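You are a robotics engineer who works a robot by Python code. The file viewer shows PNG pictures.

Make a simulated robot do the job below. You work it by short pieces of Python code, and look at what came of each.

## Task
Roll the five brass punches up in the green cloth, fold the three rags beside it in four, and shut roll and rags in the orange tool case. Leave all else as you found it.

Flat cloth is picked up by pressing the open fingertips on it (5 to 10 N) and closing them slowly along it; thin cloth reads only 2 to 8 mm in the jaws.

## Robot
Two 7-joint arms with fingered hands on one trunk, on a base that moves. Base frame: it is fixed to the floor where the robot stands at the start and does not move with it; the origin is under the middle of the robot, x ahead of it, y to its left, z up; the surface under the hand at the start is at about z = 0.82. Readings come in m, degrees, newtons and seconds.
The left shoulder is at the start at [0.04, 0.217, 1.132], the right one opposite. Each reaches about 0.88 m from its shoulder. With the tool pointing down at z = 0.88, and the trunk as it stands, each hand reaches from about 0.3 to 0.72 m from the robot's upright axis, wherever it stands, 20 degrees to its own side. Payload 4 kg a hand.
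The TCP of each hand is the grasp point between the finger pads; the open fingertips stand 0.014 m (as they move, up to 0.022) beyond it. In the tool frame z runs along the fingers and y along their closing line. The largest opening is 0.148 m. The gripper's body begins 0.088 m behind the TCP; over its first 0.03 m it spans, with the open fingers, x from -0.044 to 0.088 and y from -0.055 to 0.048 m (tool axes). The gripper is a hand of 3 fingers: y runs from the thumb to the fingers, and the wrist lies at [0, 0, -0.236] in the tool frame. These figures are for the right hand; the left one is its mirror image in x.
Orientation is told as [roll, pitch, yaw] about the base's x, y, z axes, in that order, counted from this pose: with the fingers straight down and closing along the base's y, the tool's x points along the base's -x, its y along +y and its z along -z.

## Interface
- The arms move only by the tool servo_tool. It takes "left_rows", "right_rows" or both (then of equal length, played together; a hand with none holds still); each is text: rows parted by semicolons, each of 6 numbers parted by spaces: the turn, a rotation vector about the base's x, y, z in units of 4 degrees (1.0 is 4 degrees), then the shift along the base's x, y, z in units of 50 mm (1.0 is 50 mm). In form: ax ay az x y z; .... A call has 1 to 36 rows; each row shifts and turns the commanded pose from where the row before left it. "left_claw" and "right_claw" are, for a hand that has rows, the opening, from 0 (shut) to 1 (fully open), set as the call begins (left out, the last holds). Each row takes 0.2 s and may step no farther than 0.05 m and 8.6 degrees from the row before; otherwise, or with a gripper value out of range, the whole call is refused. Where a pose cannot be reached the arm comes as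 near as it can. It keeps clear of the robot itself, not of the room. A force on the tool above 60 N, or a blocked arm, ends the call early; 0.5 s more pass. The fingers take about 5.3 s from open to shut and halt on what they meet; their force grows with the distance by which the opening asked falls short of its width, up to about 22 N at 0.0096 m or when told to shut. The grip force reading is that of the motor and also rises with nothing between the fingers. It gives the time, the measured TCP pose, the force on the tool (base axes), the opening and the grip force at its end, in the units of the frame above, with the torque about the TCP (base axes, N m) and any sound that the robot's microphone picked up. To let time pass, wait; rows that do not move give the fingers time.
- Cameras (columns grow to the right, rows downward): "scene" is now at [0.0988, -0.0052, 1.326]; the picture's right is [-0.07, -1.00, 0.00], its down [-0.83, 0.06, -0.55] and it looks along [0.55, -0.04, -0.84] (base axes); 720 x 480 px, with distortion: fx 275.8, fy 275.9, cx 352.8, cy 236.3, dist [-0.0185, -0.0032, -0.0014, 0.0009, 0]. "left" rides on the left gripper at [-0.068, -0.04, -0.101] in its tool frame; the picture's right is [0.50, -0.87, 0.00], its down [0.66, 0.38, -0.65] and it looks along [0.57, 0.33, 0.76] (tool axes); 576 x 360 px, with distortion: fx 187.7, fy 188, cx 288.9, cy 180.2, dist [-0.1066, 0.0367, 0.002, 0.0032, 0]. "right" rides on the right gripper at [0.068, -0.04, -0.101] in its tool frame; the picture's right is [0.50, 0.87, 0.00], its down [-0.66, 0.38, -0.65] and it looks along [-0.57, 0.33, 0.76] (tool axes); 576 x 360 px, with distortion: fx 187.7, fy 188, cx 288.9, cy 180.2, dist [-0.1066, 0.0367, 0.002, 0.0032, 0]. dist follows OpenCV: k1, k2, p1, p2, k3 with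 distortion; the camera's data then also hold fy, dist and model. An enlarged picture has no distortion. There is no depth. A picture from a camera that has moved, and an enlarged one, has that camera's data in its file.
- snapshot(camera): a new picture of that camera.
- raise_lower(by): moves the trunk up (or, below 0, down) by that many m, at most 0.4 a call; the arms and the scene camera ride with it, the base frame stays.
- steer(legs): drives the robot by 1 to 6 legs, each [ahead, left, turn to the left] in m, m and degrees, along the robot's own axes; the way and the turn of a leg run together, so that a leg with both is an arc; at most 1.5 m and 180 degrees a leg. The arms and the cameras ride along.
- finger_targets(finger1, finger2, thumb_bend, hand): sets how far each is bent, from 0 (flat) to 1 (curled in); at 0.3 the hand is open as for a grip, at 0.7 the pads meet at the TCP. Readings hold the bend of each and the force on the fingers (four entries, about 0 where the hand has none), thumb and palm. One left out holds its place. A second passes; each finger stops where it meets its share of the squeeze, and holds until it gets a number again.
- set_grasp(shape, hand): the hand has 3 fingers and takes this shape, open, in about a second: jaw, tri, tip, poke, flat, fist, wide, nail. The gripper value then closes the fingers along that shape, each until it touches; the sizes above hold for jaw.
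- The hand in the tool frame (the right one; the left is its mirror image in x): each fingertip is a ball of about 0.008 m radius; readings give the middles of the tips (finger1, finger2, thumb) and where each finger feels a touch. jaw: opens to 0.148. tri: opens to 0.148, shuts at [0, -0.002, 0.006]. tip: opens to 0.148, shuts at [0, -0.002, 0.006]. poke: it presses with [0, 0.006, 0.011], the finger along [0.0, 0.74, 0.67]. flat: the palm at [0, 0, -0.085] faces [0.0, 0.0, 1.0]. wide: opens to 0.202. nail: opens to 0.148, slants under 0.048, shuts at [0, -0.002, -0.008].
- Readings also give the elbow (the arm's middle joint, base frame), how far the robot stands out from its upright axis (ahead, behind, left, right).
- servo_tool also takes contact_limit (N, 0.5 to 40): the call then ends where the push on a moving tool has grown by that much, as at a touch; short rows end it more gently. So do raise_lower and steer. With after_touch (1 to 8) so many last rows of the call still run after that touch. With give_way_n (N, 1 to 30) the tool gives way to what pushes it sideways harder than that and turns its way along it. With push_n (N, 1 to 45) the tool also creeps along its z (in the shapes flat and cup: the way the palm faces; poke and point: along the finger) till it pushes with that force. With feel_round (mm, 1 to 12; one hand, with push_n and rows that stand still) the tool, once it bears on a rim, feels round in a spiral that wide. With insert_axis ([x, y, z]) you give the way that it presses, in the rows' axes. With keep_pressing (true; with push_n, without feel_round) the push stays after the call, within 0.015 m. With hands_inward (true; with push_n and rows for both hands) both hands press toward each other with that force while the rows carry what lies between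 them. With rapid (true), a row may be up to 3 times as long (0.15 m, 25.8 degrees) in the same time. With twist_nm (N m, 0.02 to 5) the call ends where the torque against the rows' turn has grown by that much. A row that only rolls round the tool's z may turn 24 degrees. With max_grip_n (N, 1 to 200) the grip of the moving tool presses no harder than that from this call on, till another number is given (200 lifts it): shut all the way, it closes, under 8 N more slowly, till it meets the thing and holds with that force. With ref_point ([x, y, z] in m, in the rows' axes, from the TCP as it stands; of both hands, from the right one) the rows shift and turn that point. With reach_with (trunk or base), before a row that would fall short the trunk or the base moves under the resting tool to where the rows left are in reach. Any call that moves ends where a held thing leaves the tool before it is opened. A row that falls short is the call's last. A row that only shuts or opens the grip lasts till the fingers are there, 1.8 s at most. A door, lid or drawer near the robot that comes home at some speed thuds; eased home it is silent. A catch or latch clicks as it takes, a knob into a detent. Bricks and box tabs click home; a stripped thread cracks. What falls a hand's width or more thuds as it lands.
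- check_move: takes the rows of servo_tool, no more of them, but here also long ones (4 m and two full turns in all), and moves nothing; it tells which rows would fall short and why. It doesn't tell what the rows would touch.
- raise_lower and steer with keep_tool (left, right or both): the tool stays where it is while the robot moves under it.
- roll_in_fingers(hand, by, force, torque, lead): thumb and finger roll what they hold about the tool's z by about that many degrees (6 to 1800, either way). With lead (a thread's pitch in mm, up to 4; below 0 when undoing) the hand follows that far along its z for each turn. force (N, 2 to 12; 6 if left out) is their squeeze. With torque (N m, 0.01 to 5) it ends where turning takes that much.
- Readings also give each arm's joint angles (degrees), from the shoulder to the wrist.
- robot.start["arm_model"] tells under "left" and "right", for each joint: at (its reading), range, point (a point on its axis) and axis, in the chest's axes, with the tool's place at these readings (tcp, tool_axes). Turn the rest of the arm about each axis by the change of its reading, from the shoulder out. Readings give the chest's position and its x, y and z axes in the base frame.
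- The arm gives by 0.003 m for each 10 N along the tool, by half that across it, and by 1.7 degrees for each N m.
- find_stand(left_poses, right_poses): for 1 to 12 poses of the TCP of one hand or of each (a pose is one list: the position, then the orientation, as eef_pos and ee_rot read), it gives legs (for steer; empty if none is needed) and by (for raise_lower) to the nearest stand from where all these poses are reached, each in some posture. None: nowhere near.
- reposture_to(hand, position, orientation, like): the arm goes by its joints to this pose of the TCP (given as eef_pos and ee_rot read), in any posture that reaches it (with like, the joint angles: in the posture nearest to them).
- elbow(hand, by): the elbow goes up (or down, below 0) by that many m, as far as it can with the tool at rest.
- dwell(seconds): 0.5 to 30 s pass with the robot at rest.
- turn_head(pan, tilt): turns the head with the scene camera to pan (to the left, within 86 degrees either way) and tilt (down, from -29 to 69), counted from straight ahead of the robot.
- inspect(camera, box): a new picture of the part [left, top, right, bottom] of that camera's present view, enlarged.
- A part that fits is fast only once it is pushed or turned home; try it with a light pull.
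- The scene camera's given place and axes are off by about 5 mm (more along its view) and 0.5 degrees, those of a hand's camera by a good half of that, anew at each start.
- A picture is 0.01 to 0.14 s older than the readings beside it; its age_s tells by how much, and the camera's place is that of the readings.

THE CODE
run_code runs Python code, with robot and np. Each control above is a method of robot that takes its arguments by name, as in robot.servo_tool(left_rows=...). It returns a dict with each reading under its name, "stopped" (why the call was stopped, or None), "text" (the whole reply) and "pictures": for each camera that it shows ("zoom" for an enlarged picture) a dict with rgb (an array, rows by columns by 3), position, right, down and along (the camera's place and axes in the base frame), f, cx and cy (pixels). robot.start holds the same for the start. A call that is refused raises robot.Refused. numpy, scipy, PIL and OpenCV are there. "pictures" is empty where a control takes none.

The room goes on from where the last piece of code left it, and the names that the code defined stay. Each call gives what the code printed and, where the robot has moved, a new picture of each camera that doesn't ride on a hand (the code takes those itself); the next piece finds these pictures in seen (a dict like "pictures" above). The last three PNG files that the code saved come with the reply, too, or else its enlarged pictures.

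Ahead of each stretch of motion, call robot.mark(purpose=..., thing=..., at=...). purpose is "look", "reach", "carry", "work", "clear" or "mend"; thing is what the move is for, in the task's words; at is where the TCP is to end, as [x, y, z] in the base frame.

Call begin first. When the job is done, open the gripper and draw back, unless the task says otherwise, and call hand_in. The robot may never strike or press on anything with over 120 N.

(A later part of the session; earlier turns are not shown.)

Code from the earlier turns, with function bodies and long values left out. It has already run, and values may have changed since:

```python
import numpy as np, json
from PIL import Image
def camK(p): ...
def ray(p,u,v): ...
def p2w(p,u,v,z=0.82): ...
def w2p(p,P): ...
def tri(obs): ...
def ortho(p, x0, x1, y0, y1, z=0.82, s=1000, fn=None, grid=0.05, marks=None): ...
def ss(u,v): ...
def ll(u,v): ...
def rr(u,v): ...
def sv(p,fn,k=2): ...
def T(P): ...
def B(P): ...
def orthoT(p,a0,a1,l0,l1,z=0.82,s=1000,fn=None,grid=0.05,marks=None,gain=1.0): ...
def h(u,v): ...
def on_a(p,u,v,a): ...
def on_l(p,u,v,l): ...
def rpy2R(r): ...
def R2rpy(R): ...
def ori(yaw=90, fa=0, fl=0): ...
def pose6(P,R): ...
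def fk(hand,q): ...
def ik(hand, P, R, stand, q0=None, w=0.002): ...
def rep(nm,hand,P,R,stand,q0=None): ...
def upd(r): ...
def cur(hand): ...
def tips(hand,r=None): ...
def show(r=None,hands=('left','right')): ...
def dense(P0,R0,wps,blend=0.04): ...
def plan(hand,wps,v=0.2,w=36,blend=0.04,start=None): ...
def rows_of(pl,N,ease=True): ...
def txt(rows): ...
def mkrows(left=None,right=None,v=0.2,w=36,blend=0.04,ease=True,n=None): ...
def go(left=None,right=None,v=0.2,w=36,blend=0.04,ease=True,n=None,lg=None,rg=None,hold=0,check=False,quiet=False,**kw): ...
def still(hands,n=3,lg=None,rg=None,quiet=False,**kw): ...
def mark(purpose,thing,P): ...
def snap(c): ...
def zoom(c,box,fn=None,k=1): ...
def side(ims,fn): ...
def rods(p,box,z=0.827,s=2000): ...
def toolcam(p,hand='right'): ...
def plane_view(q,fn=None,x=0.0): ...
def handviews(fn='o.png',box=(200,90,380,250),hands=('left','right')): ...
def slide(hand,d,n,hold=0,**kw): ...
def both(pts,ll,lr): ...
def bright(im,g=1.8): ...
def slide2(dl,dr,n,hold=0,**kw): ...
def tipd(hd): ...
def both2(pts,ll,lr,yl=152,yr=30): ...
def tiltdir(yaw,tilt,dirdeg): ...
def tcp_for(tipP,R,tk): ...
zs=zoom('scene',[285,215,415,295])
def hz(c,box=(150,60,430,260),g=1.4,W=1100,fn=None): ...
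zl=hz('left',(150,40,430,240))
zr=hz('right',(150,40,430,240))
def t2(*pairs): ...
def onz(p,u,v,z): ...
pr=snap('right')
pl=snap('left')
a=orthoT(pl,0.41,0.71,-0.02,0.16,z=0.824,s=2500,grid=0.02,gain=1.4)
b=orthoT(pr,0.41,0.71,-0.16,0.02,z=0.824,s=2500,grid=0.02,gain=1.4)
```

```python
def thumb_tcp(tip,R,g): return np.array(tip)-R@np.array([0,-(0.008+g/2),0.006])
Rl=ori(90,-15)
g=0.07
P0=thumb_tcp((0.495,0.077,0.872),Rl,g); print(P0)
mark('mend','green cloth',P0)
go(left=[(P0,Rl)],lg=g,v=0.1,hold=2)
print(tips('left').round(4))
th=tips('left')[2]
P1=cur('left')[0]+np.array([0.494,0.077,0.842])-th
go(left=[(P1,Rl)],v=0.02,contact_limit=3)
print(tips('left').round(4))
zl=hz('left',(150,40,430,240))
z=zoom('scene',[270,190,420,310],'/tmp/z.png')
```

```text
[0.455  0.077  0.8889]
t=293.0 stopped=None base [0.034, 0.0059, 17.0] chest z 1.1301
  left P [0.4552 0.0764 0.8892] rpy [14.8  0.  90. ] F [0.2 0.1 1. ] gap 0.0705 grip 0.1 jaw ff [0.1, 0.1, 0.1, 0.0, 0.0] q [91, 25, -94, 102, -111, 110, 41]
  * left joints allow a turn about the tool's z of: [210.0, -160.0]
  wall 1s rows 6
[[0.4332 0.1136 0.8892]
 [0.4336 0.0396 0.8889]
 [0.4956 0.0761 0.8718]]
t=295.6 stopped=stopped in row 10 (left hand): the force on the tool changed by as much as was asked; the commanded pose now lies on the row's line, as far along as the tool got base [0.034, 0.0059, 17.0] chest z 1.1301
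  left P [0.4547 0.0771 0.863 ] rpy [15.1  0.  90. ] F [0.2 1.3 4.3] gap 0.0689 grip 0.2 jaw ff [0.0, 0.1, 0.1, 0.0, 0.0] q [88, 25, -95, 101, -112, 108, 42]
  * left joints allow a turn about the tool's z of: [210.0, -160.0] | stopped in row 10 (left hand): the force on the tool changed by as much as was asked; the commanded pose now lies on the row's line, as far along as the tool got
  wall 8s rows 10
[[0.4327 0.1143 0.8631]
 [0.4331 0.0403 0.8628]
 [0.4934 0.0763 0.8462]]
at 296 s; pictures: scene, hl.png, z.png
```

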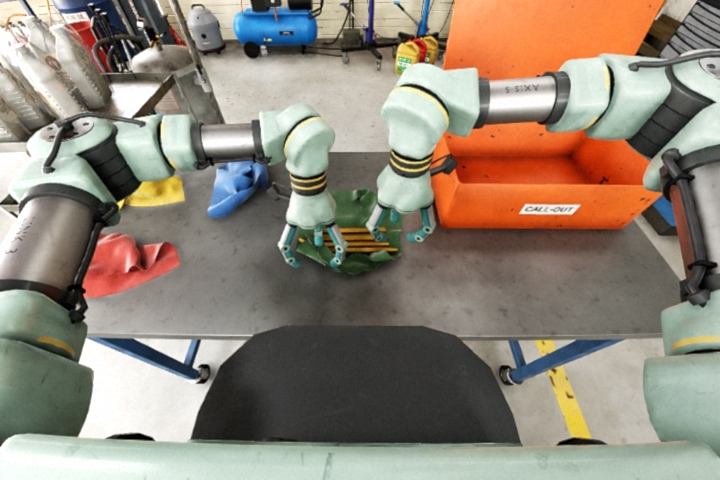

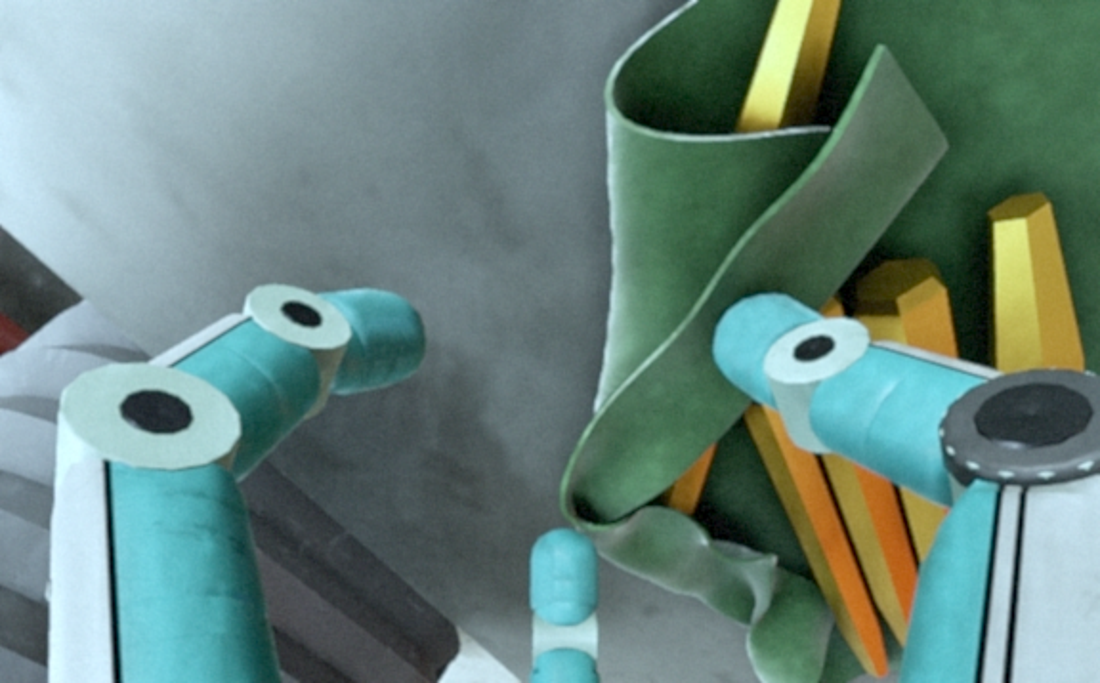

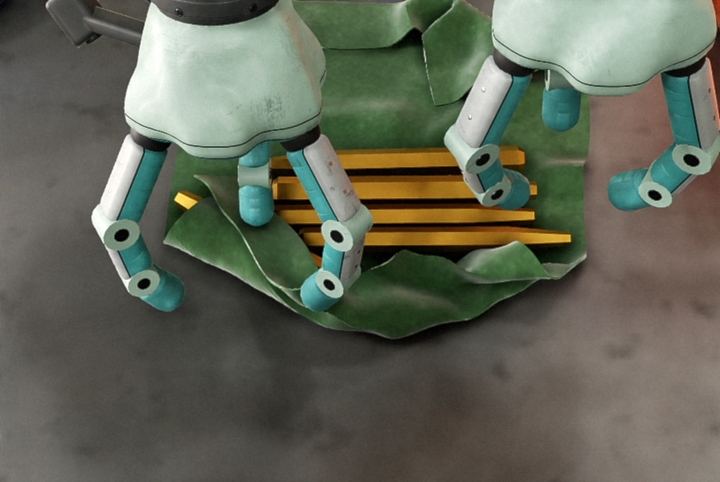

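```python
def steps(hand,ds,**kw):
    rows=np.array([np.r_[0,0,0,B(np.array(d,float))/0.05] for d in ds])
    r=upd(robot.servo_tool(**{hand+'_rows':txt(rows)},**kw)); show(r,(hand,)); return r
mark('mend','green cloth',(0.37,0.085,0.85))
steps('left',[(-0.004,0.002,-0.001),(-0.004,0.002,-0.003),(-0.004,0.002,-0.004),(-0.005,0.001,-0.002)]+[(-0.008,0.0005,0)]*8,push_n=3.5)
print(tips('left').round(4))
zl=hz('left',(150,40,430,240))
z=zoom('scene',[270,190,420,330],'/tmp/z.png')
```

```text
t=298.6 stopped=None base [0.034, 0.0059, 17.0] chest z 1.1301
  left P [0.3761 0.0888 0.8657] rpy [15.3  0.  90. ] F [0.1 0.2 0.2] gap 0.07 grip 0.1 jaw ff [0.2, 0.0, 0.1, 0.0, 0.0] q [86, 29, -92, 120, -114, 107, 56]
  * left joints allow a turn about the tool's z of: [230.0, -150.0]
[[0.3541 0.126  0.8659]
 [0.3545 0.052  0.8656]
 [0.4158 0.0884 0.8486]]
at 299 s; pictures: scene, hl.png, z.png
```

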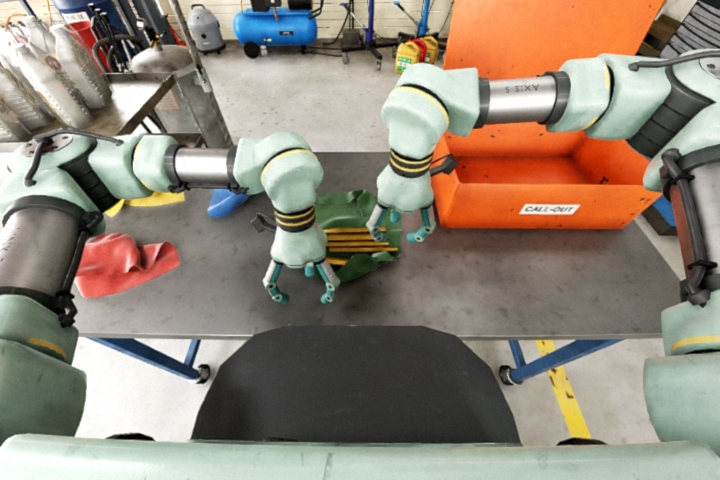

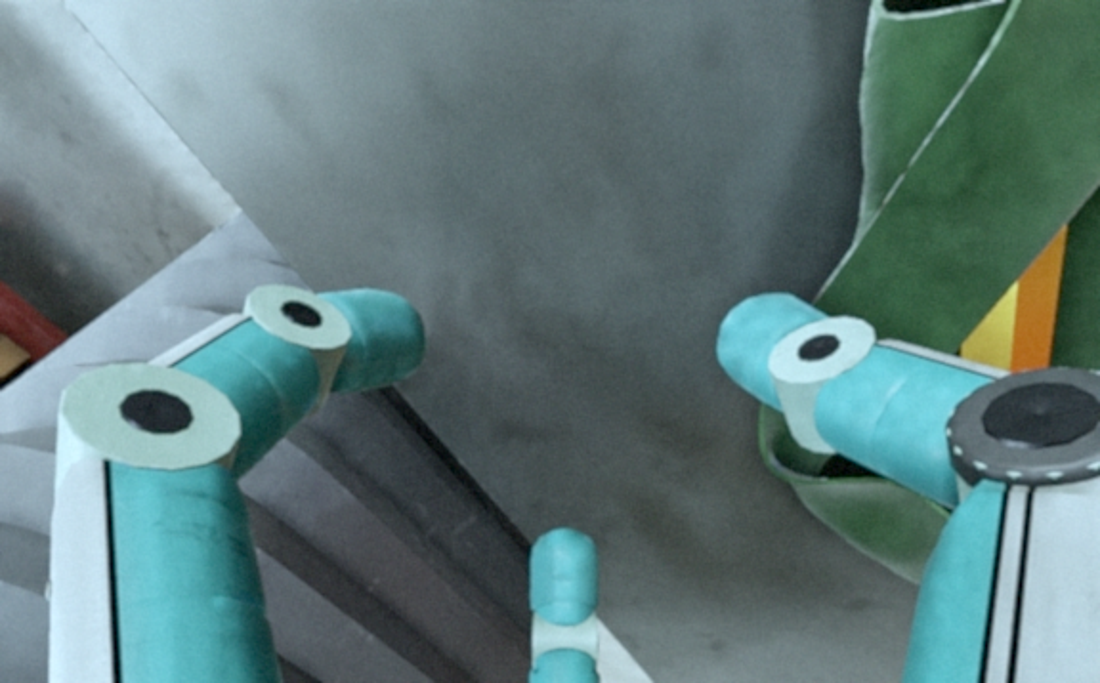

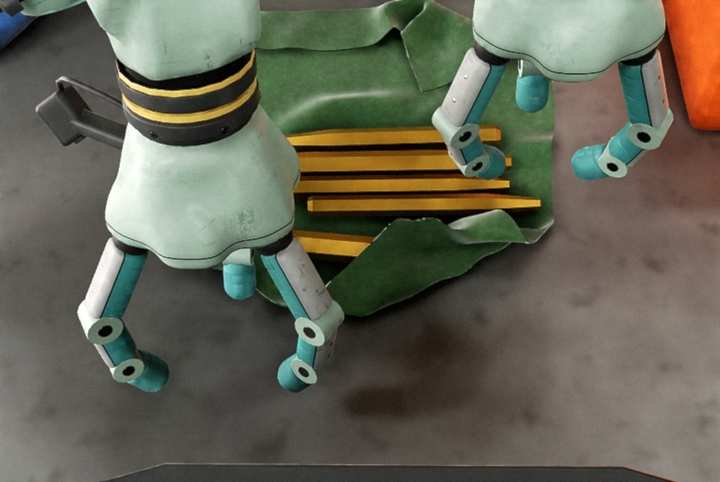

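```python
pl=snap('left'); pr=snap('right')
zl=hz('left',(280,0,520,230),W=900); zr=hz('right',(150,80,350,260),W=900)
a=orthoT(pl,0.36,0.58,-0.04,0.18,z=0.832,s=3000,grid=0.02,gain=1.4)
b=orthoT(pr,0.36,0.58,-0.12,0.10,z=0.832,s=3000,grid=0.02,gain=1.4)
side([a,b],'/tmp/o2.png')
```

```text
at 299 s; pictures: hl.png, hr.png, o2.png
```

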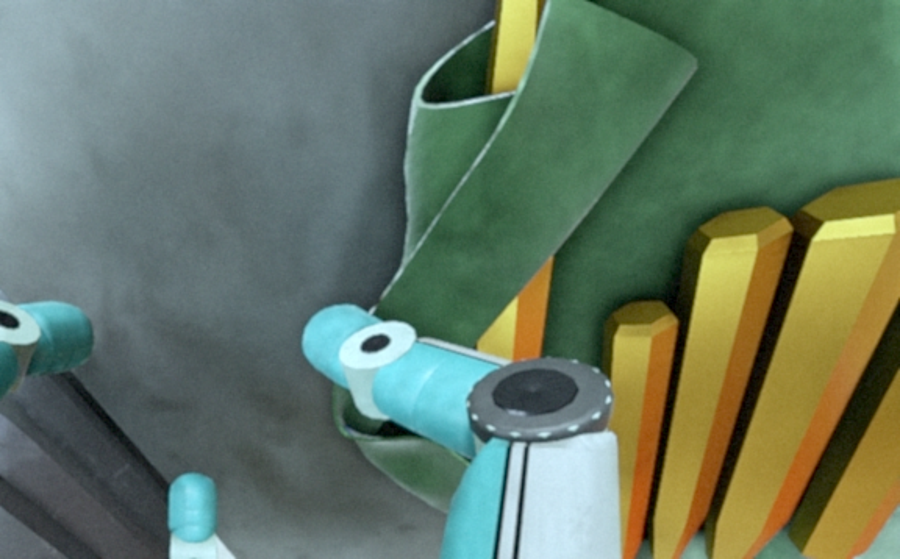

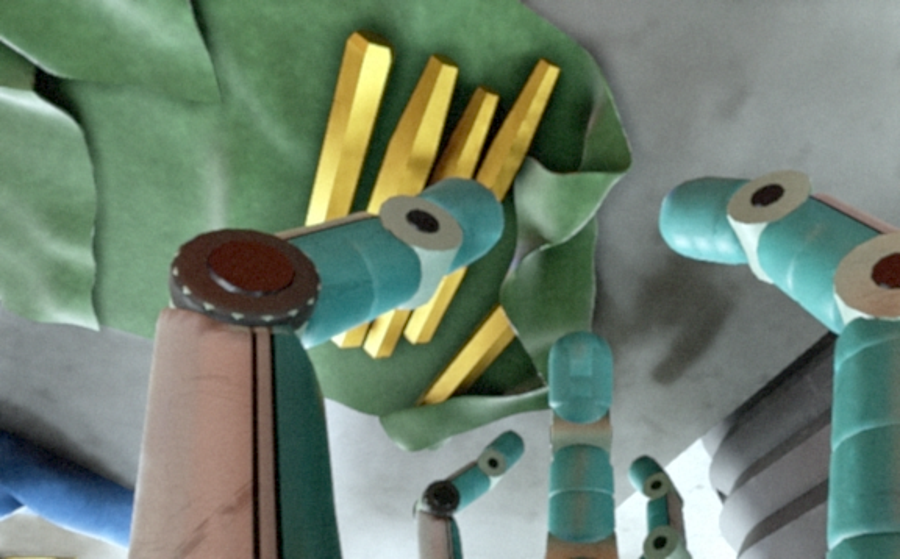

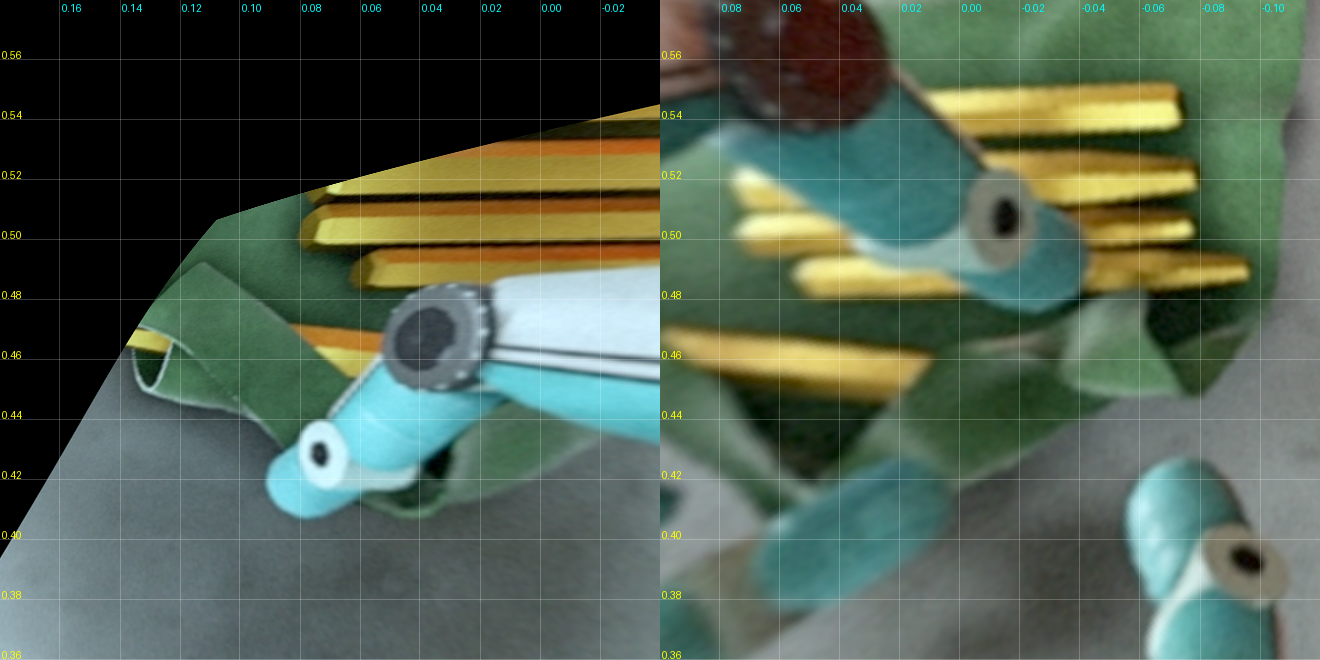

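```python
Rl=ori(90,-5); Rr=ori(90,-10); g=0.07
tl=lambda p:(thumb_tcp(p,Rl,g),Rl); tr=lambda p:(thumb_tcp(p,Rr,g),Rr)
mark('mend','green cloth',tl((0.385,0.085,0.829))[0])
go(left=[tl((0.422,0.086,0.870)),tl((0.438,0.079,0.866))],right=[tr((0.50,-0.055,0.885)),tr((0.497,-0.05,0.850))],rg=g,v=0.1,hold=1)
print(tips('left').round(4),tips('right').round(4))
go(left=[tl((0.438,0.079,0.8325))],right=[tr((0.468,-0.05,0.848)),tr((0.456,-0.05,0.837))],v=0.04,blend=0.01)
print(tips('left').round(4),tips('right').round(4))
zl=hz('left',(200,0,480,230),W=900); zr=hz('right',(150,40,400,260),W=900)
```

```text
t=300.7 stopped=None base [0.034, 0.0059, 17.0] chest z 1.1301
  left P [0.3972 0.0793 0.876 ] rpy [ 5.2  0.  90. ] F [0.1 0.4 0.3] gap 0.07 grip 0.1 jaw ff [0.1, 0.0, 0.1, 0.0, 0.0] q [89, 28, -92, 123, -121, 106, 62]
  right P [ 0.4553 -0.0499  0.8632] rpy [ 9.9  0.  90.2] F [ 0.1 -0.7  0.2] gap 0.0701 grip 0.1 jaw ff [0.0, 0.0, 0.0, 0.1, 0.0] q [93, 20, -101, 103, -109, 98, 51]
  * left joints allow a turn about the tool's z of: [240.0, -140.0] | right joints allow a turn about the tool's z of: [150.0, -220.0]
  wall 2s rows 6
[[0.3754 0.1165 0.8724]
 [0.3759 0.0425 0.8721]
 [0.4392 0.0789 0.8661]] [[ 0.4324 -0.0873  0.8613]
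 [ 0.4333 -0.0136  0.86  ]
 [ 0.4963 -0.0501  0.8492]]
t=302.6 stopped=None base [0.034, 0.0059, 17.0] chest z 1.1301
  left P [0.3955 0.0787 0.8418] rpy [ 4.7  0.  90. ] F [0.4 0.9 0.9] gap 0.0701 grip 0.0 jaw ff [0.0, 0.1, 0.1, 0.0, 0.1] q [85, 28, -95, 123, -125, 104, 63]
  right P [ 0.4148 -0.0501  0.8508] rpy [10.   0.  89.7] F [ 0.1 -0.7 -0.2] gap 0.0702 grip 0.0 jaw ff [0.1, 0.1, 0.1, 0.0, 0.0] q [91, 22, -100, 112, -112, 96, 60]
  * left joints allow a turn about the tool's z of: [250.0, -140.0] | right joints allow a turn about the tool's z of: [150.0, -230.0]
  wall 6s rows 8
[[0.3739 0.1159 0.838 ]
 [0.3743 0.0419 0.8377]
 [0.4377 0.0783 0.8323]] [[ 0.3916 -0.0873  0.849 ]
 [ 0.3931 -0.0136  0.8477]
 [ 0.4558 -0.0506  0.8368]]
at 303 s; pictures: scene, hl.png, hr.png
```

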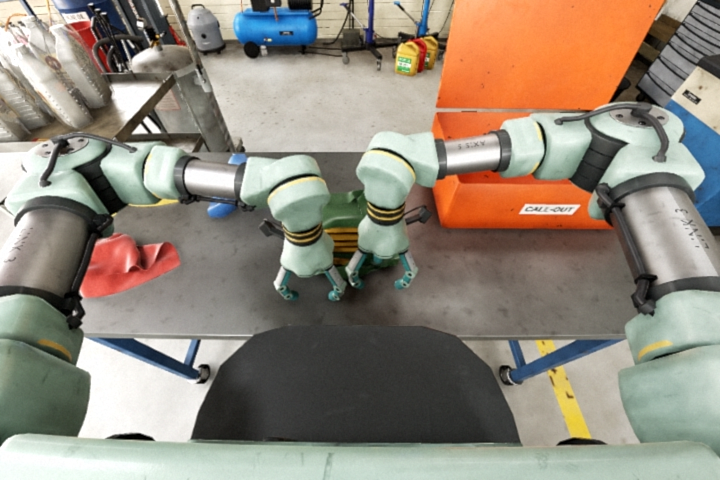

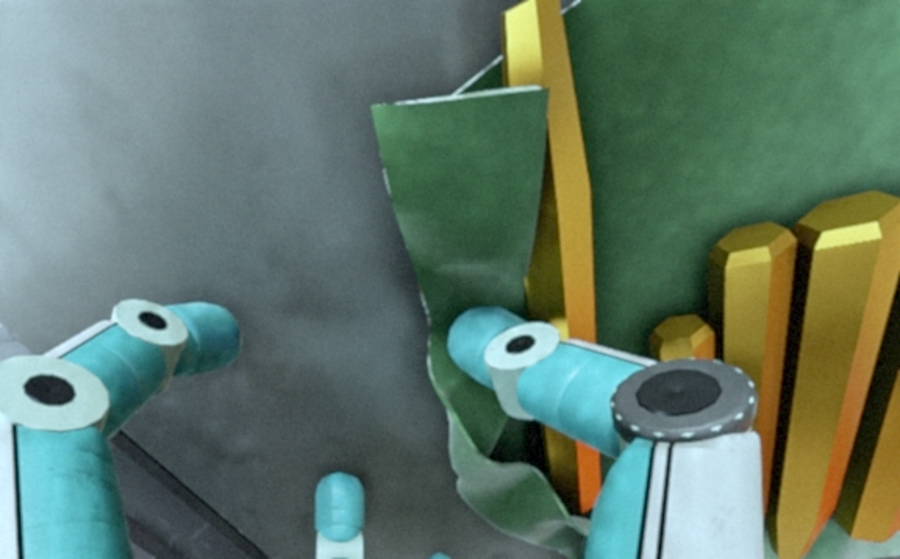

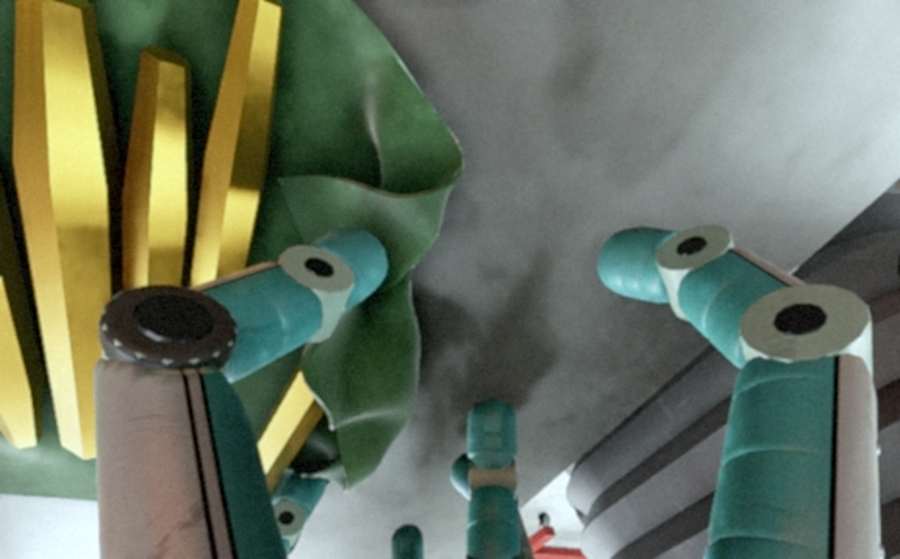

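```python
go(left=[tl((0.437,0.079,0.8295))],right=[tr((0.453,-0.05,0.8305))],n=2,hold=1)
go(left=[tl((0.39,0.083,0.828))],right=[tr((0.403,-0.062,0.8282))],n=8)
print(tips('left').round(4),tips('right').round(4))
zl=hz('left',(200,0,520,230),W=900); zr=hz('right',(80,0,400,260),W=900)
```

```text
t=303.9 stopped=None base [0.034, 0.0059, 17.0] chest z 1.1301
  left P [0.3951 0.0789 0.8406] rpy [ 4.7  0.1 90. ] F [0.9 0.6 5.4] gap 0.069 grip 0.1 jaw ff [0.0, 0.0, 0.1, 0.0, 0.0] q [85, 28, -95, 123, -126, 104, 63]
  right P [ 0.4115 -0.0499  0.8443] rpy [10.   0.  90.2] F [ 0.4 -0.7  0.8] gap 0.0703 grip 0.1 jaw ff [0.1, 0.0, 0.0, 0.0, 0.0] q [91, 21, -101, 112, -113, 96, 60]
  * left joints allow a turn about the tool's z of: [250.0, -140.0] | right joints allow a turn about the tool's z of: [140.0, -230.0]
  wall 7s rows 3
t=305.9 stopped=None base [0.034, 0.0059, 17.0] chest z 1.1301
  left P [0.3492 0.082  0.8387] rpy [ 4.4  0.2 89.8] F [ 2.1 -1.   6.4] gap 0.0702 grip 0.1 jaw ff [0.1, 0.1, 0.0, 0.0, 0.0] q [84, 28, -95, 133, -129, 105, 72]
  right P [ 0.3628 -0.0619  0.843 ] rpy [ 9.5 -0.2 90.3] F [1.9 1.1 4.7] gap 0.07 grip 0.2 jaw ff [0.0, 0.0, 0.1, 0.0, 0.1] q [89, 24, -100, 124, -116, 96, 70]
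  * left joints allow a turn about the tool's z of: [260.0, -130.0] | right joints allow a turn about the tool's z of: [140.0, -250.0]
  wall 12s rows 8
[[0.3277 0.1192 0.8346]
 [0.3279 0.0452 0.8346]
 [0.3927 0.082  0.8303]] [[ 0.3399 -0.0993  0.8408]
 [ 0.3408 -0.0256  0.8398]
 [ 0.4035 -0.0616  0.8311]]
at 306 s; pictures: scene, hl.png, hr.png
```

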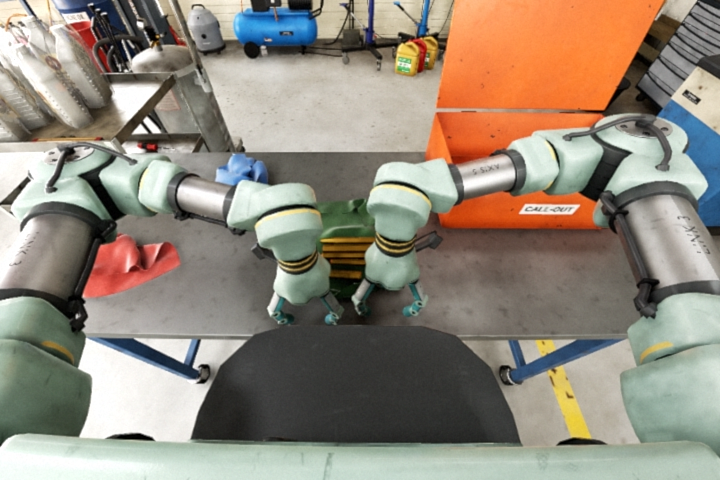

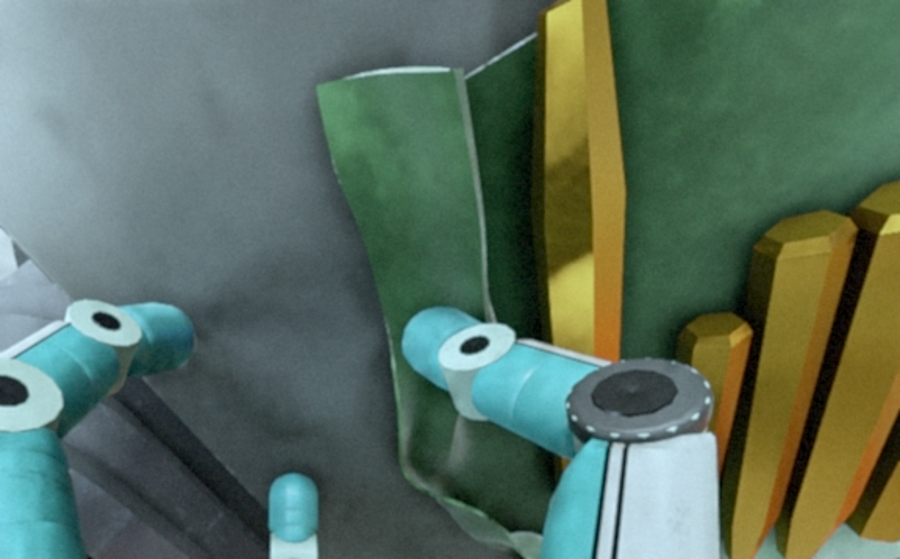

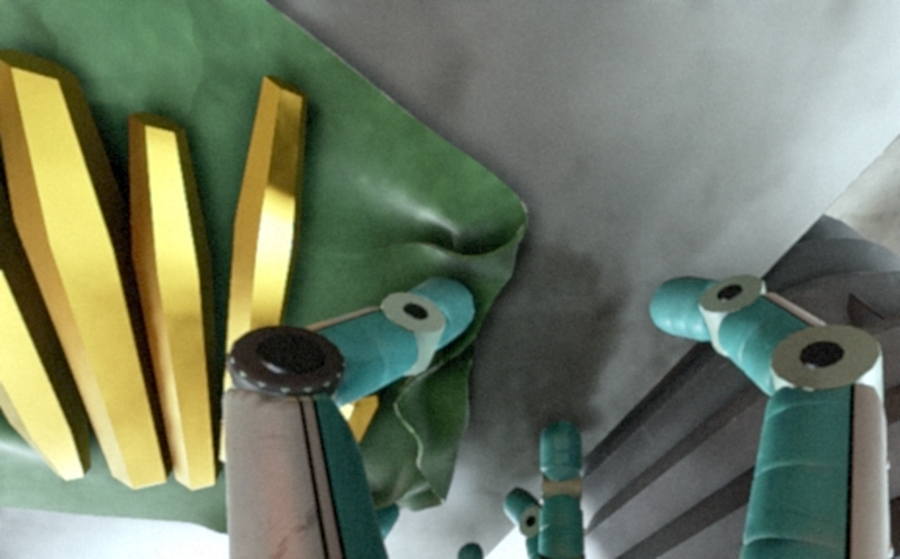

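```python
mark('mend','punches',(0.43,0.185,0.87))
go(left=[((0.352,0.085,0.875),ori(88,-3)),((0.40,0.16,0.89),ori(70)),((0.43,0.19,0.875),ori(60))],
   right=[((0.365,-0.064,0.88),ori(92,-6)),((0.42,-0.12,0.895),ori(110)),((0.455,-0.135,0.875),ori(120))],lg=0.004,rg=0.004,v=0.12,hold=3)
z=zoom('scene',[270,185,430,325],'/tmp/z.png')
orthoT(z,0.34,0.70,-0.16,0.20,z=0.83,s=2500,fn='/tmp/o.png',grid=0.02,gain=1.5)
pl=snap('left'); pr=snap('right')
a=orthoT(pl,0.34,0.58,-0.02,0.20,z=0.829,s=2800,grid=0.02,gain=1.4)
b=orthoT(pr,0.34,0.58,-0.16,0.06,z=0.829,s=2800,grid=0.02,gain=1.4)
side([a,b],'/tmp/o2.png')
```

```text
t=308.8 stopped=None base [0.034, 0.0059, 17.0] chest z 1.1301
  left P [0.4284 0.1913 0.8723] rpy [ 0.9 -0.3 60.6] F [ 0.7 -0.2  0.3] gap 0.0033 grip 0.1 jaw ff [0.0, 0.0, 0.0, 0.0, 0.1] q [95, 45, -101, 126, -122, 99, 20]
  right P [ 0.4542 -0.1352  0.873 ] rpy [  0.7   0.2 119.3] F [-0.1 -0.3 -0.2] gap 0.0055 grip 0.1 jaw ff [0.0, 0.1, 0.1, 0.0, 0.0] q [100, 34, -106, 118, -115, 92, 27]
  * left joints allow a turn about the tool's z of: [200.0, -190.0] | right joints allow a turn about the tool's z of: [180.0, -200.0]
  wall 9s rows 12
at 309 s; pictures: scene, z.png, o.png, o2.png
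```

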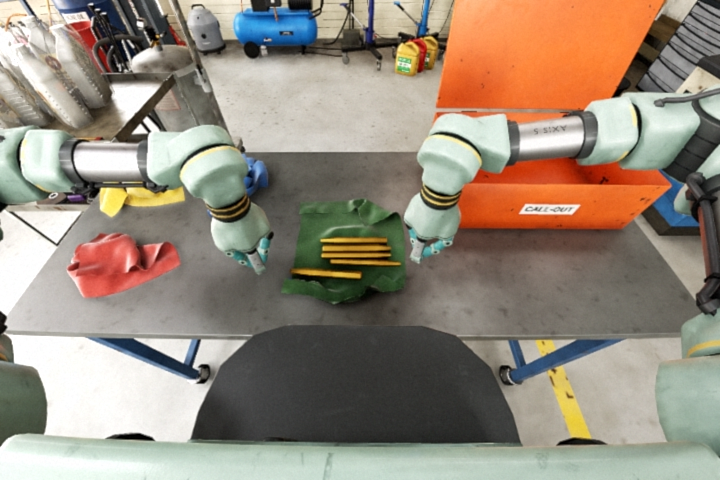

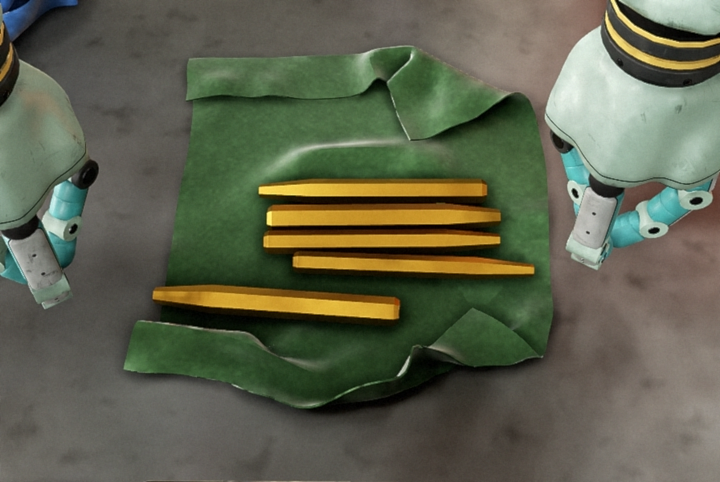

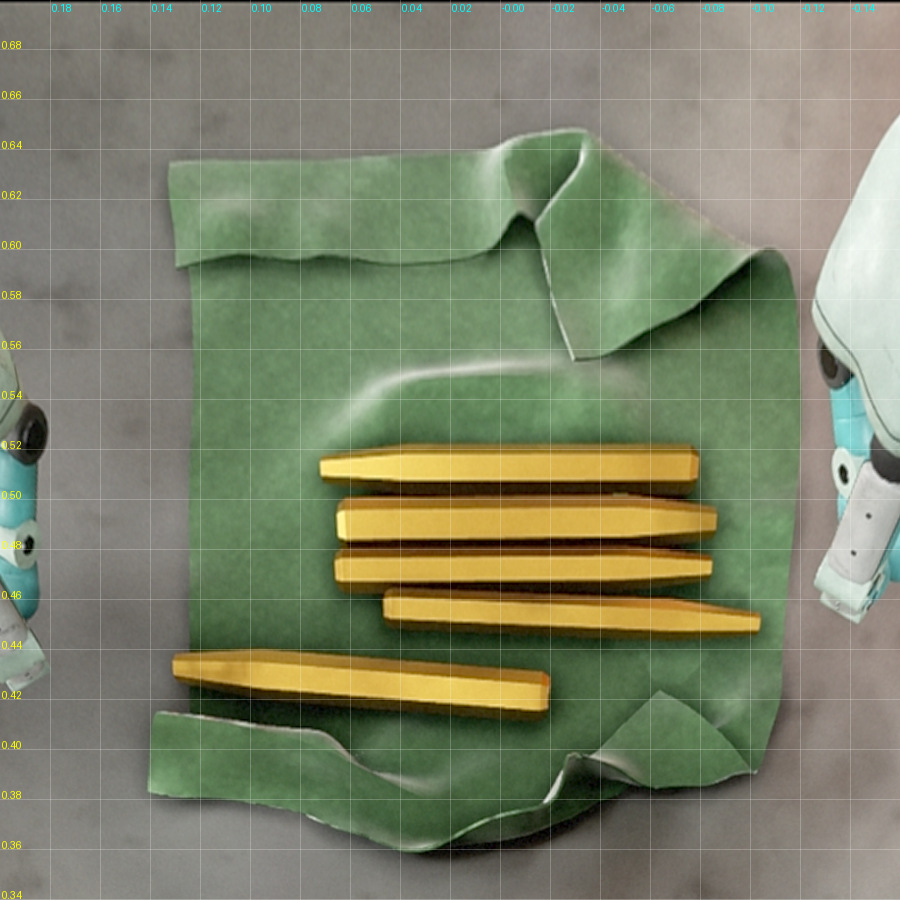

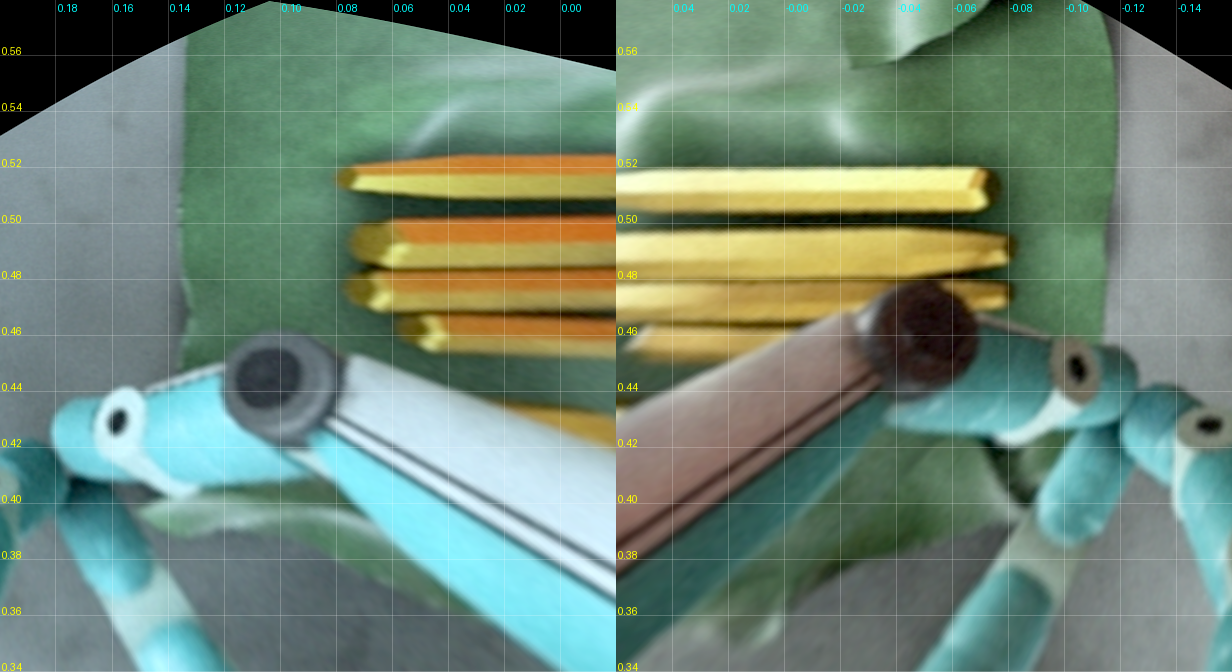

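```python
Rl=ori(60,0,-12); Rr=ori(120,0,0)
cl=lambda p:(np.array(p)-Rl@np.array([0,0,0.006]),Rl); cr=lambda p:(np.array(p)-Rr@np.array([0,0,0.006]),Rr)
mark('mend','punches',cl((0.43,0.093,0.833))[0])
go(left=[cl((0.436,0.165,0.8335))],right=[cr((0.452,-0.122,0.8325))],v=0.08)
print(tips('left').round(4),tips('right').round(4))
zl=hz('left',(200,60,420,230),W=700); zr=hz('right',(160,60,380,230),W=700)
side([Image.open('/tmp/hl.png'),Image.open('/tmp/hr.png')],'/tmp/o.png')
```

```text
t=310.2 stopped=None base [0.034, 0.0059, 17.0] chest z 1.1301
  left P [0.4357 0.166  0.8394] rpy [-6.  10.5 59.2] F [ 0.2 -0.5  1.3] gap 0.0027 grip 0.1 jaw ff [0.1, 0.1, 0.1, 0.0, 0.0] q [86, 50, -96, 124, -120, 86, 19]
  right P [ 0.452  -0.1227  0.8385] rpy [  0.1  -0.1 120.2] F [ 0.4 -0.5  0.3] gap 0.0041 grip 0.2 jaw ff [0.1, 0.0, 0.0, 0.0, 0.0] q [95, 32, -108, 118, -119, 89, 29]
  * left joints allow a turn about the tool's z of: [200.0, -190.0] | right joints allow a turn about the tool's z of: [180.0, -210.0]
  wall 2s rows 4
[[0.4353 0.1738 0.8315]
 [0.428  0.1602 0.8339]
 [0.4437 0.1593 0.8344]] [[ 0.4526 -0.1328  0.8325]
 [ 0.4425 -0.117   0.8326]
 [ 0.4604 -0.1176  0.8325]]
at 310 s; pictures: scene, hl.png, hr.png, o.png
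```

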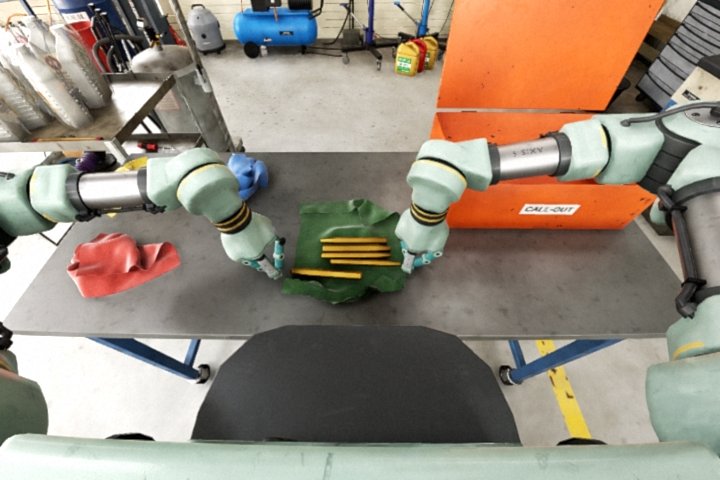

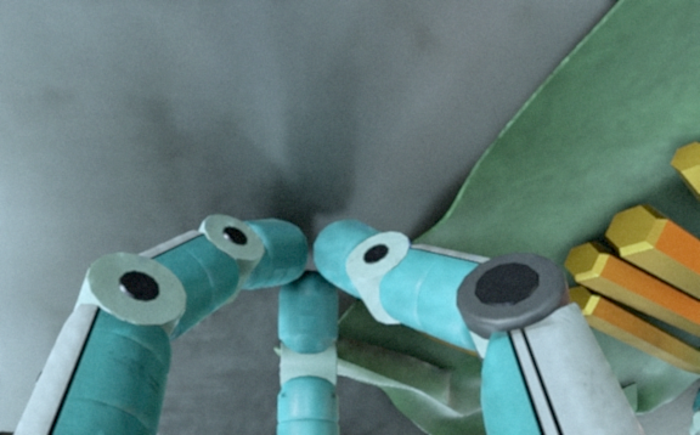

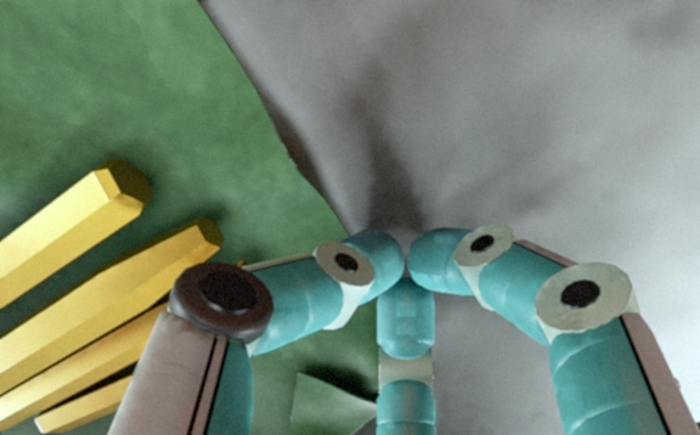

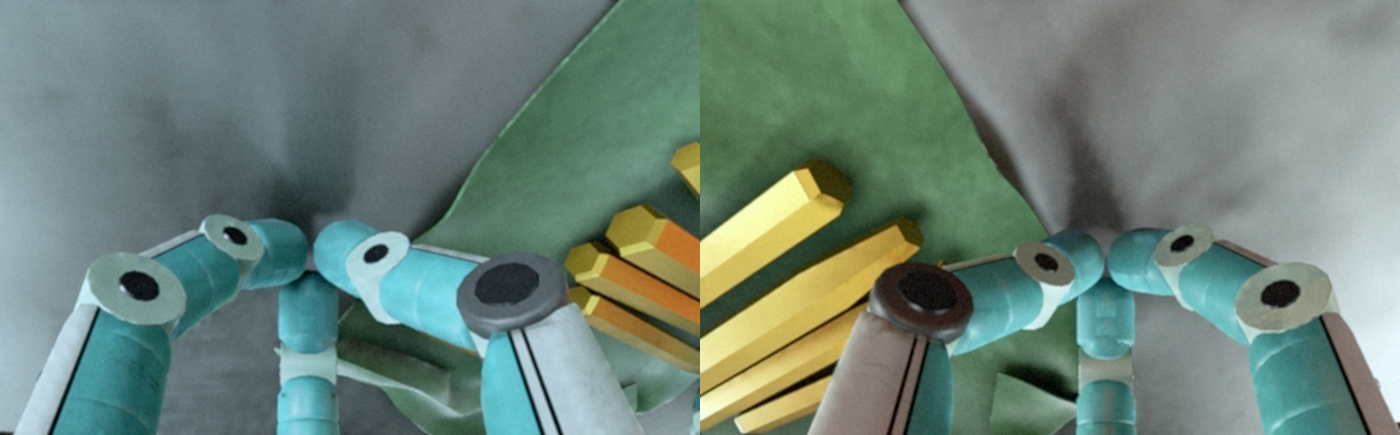

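```python
go(left=[cl((0.436,0.148,0.8338)),cl((0.431,0.125,0.8338)),cl((0.430,0.094,0.8338))],right=[cr((0.4525,-0.080,0.8325))],v=0.04,blend=0.01,contact_limit=8)
go(left=[cl((0.43,0.125,0.838))],right=[cr((0.455,-0.098,0.834)),cr((0.482,-0.100,0.833))],v=0.06,blend=0.008,quiet=True)
go(left=[cl((0.42,0.15,0.87))],right=[cr((0.482,-0.082,0.833))],n=4,hold=1)
z=zoom('scene',[270,185,430,325],'/tmp/z.png')
orthoT(z,0.34,0.70,-0.16,0.20,z=0.83,s=2500,fn='/tmp/o.png',grid=0.02,gain=1.5)
zl=hz('left',(180,40,460,260),W=700); zr=hz('right',(120,40,400,260),W=700)
side([Image.open('/tmp/hl.png'),Image.open('/tmp/hr.png')],'/tmp/o2.png')
import os
os.utime('/tmp/o.png'); 
```

```text
t=313.7 stopped=None base [0.034, 0.0059, 17.0] chest z 1.1301
  left P [0.4309 0.0955 0.8396] rpy [-6.3 10.2 59.2] F [1.4 0.2 1.9] gap 0.0032 grip 0.1 jaw ff [0.1, 0.5, 0.0, 0.0, 0.7] q [84, 38, -95, 124, -124, 88, 30]
  right P [ 0.4526 -0.08    0.8386] rpy [ -0.2   0.2 120.2] F [ 0.2 -1.2  0.6] gap 0.0045 grip 0.1 jaw ff [0.1, 0.5, 0.0, 0.0, 0.4] q [94, 25, -106, 115, -120, 90, 33]
  * left joints allow a turn about the tool's z of: [220.0, -180.0] | right joints allow a turn about the tool's z of: [170.0, -210.0]
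  wall 18s rows 11
t=316.7 stopped=None base [0.034, 0.0058, 17.0] chest z 1.1301
  left P [0.4197 0.1511 0.8763] rpy [-6.3 10.4 59.2] F [ 0.5 -1.1  0.3] gap 0.0045 grip 0.1 jaw ff [0.0, 0.0, 0.0, 0.0, 0.0] q [89, 48, -93, 129, -118, 90, 23]
  right P [ 0.4817 -0.082   0.839 ] rpy [ -0.1   0.1 120.2] F [ 0.  -2.  -0.1] gap 0.0048 grip 0.1 jaw ff [0.0, 0.3, 0.0, 0.0, 0.6] q [94, 25, -106, 109, -118, 90, 27]
  * left joints allow a turn about the tool's z of: [200.0, -190.0] | right joints allow a turn about the tool's z of: [180.0, -200.0]
  wall 8s rows 5
at 317 s; pictures: scene, hr.png, o.png, o2.png
```

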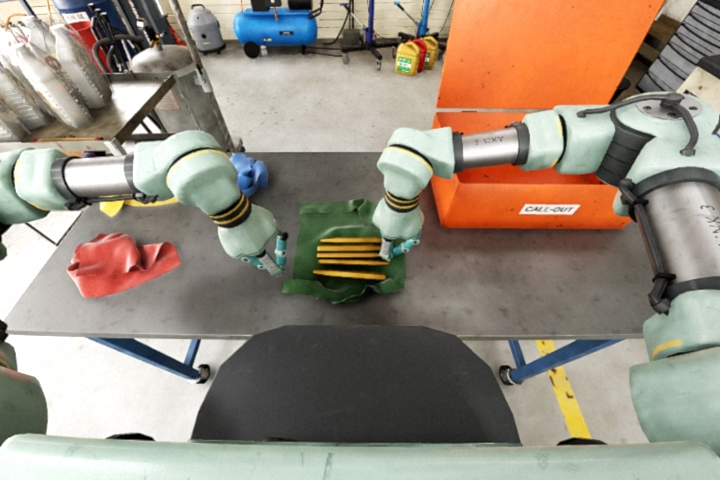

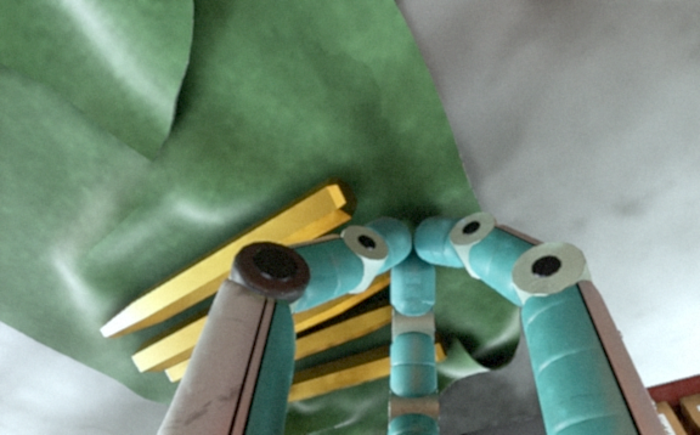

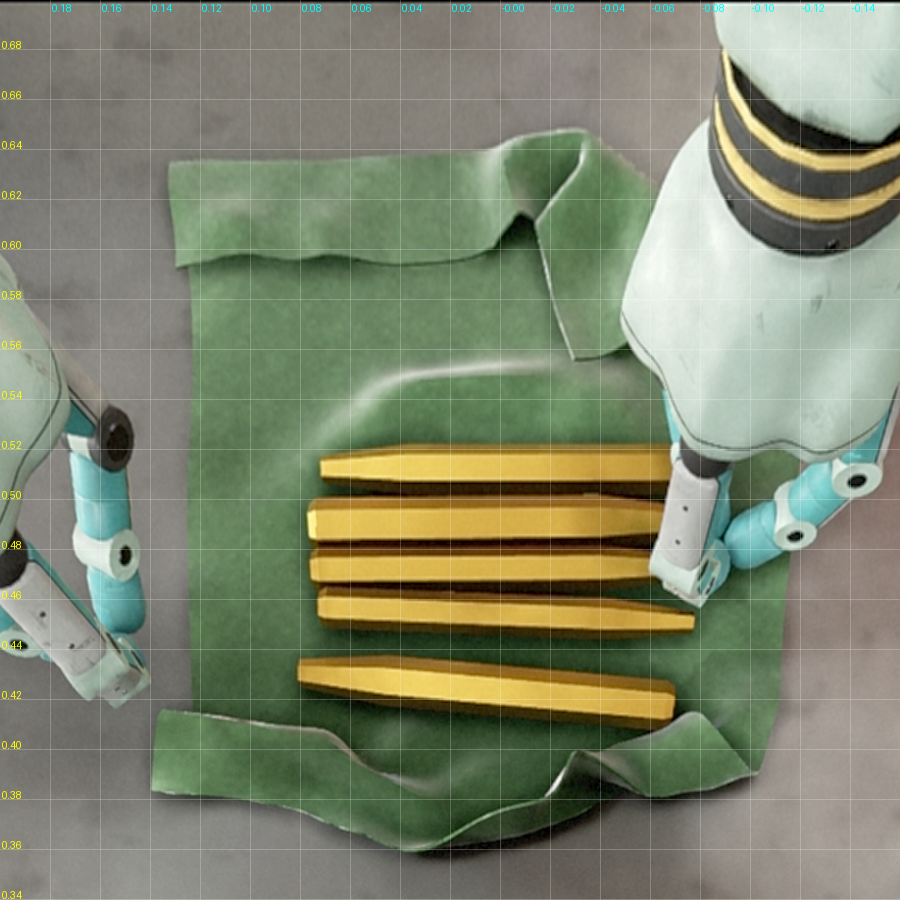

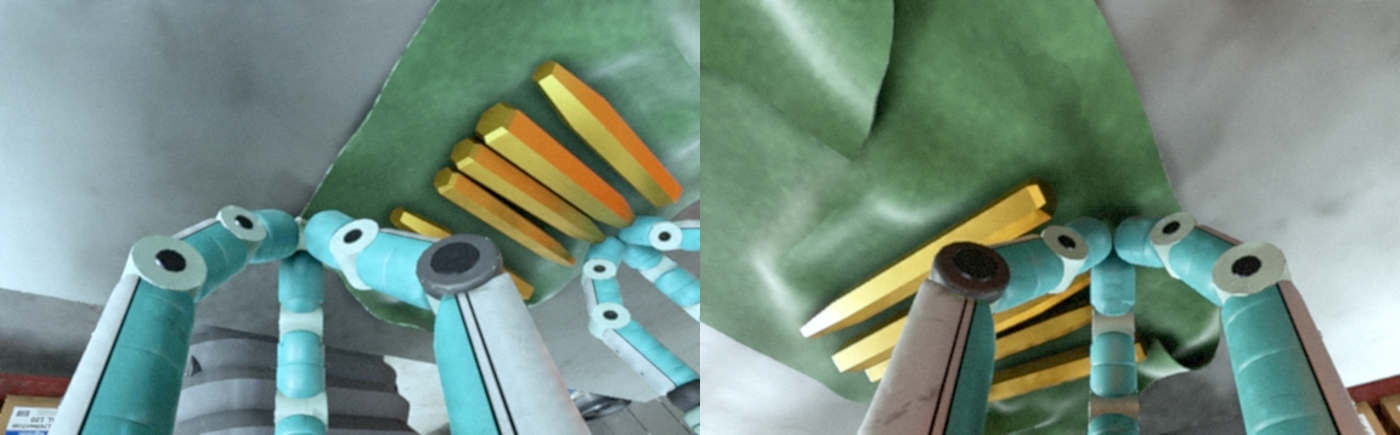

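```python
zs=hz('scene',(275,255,410,315),g=1.7,W=1400,fn='/tmp/zs.png')
zl=hz('left',(260,150,440,300),W=900,g=1.6); zr=hz('right',(230,150,370,260),W=900,g=1.6)
```

```text
at 317 s; pictures: zs.png, hl.png, hr.png
```

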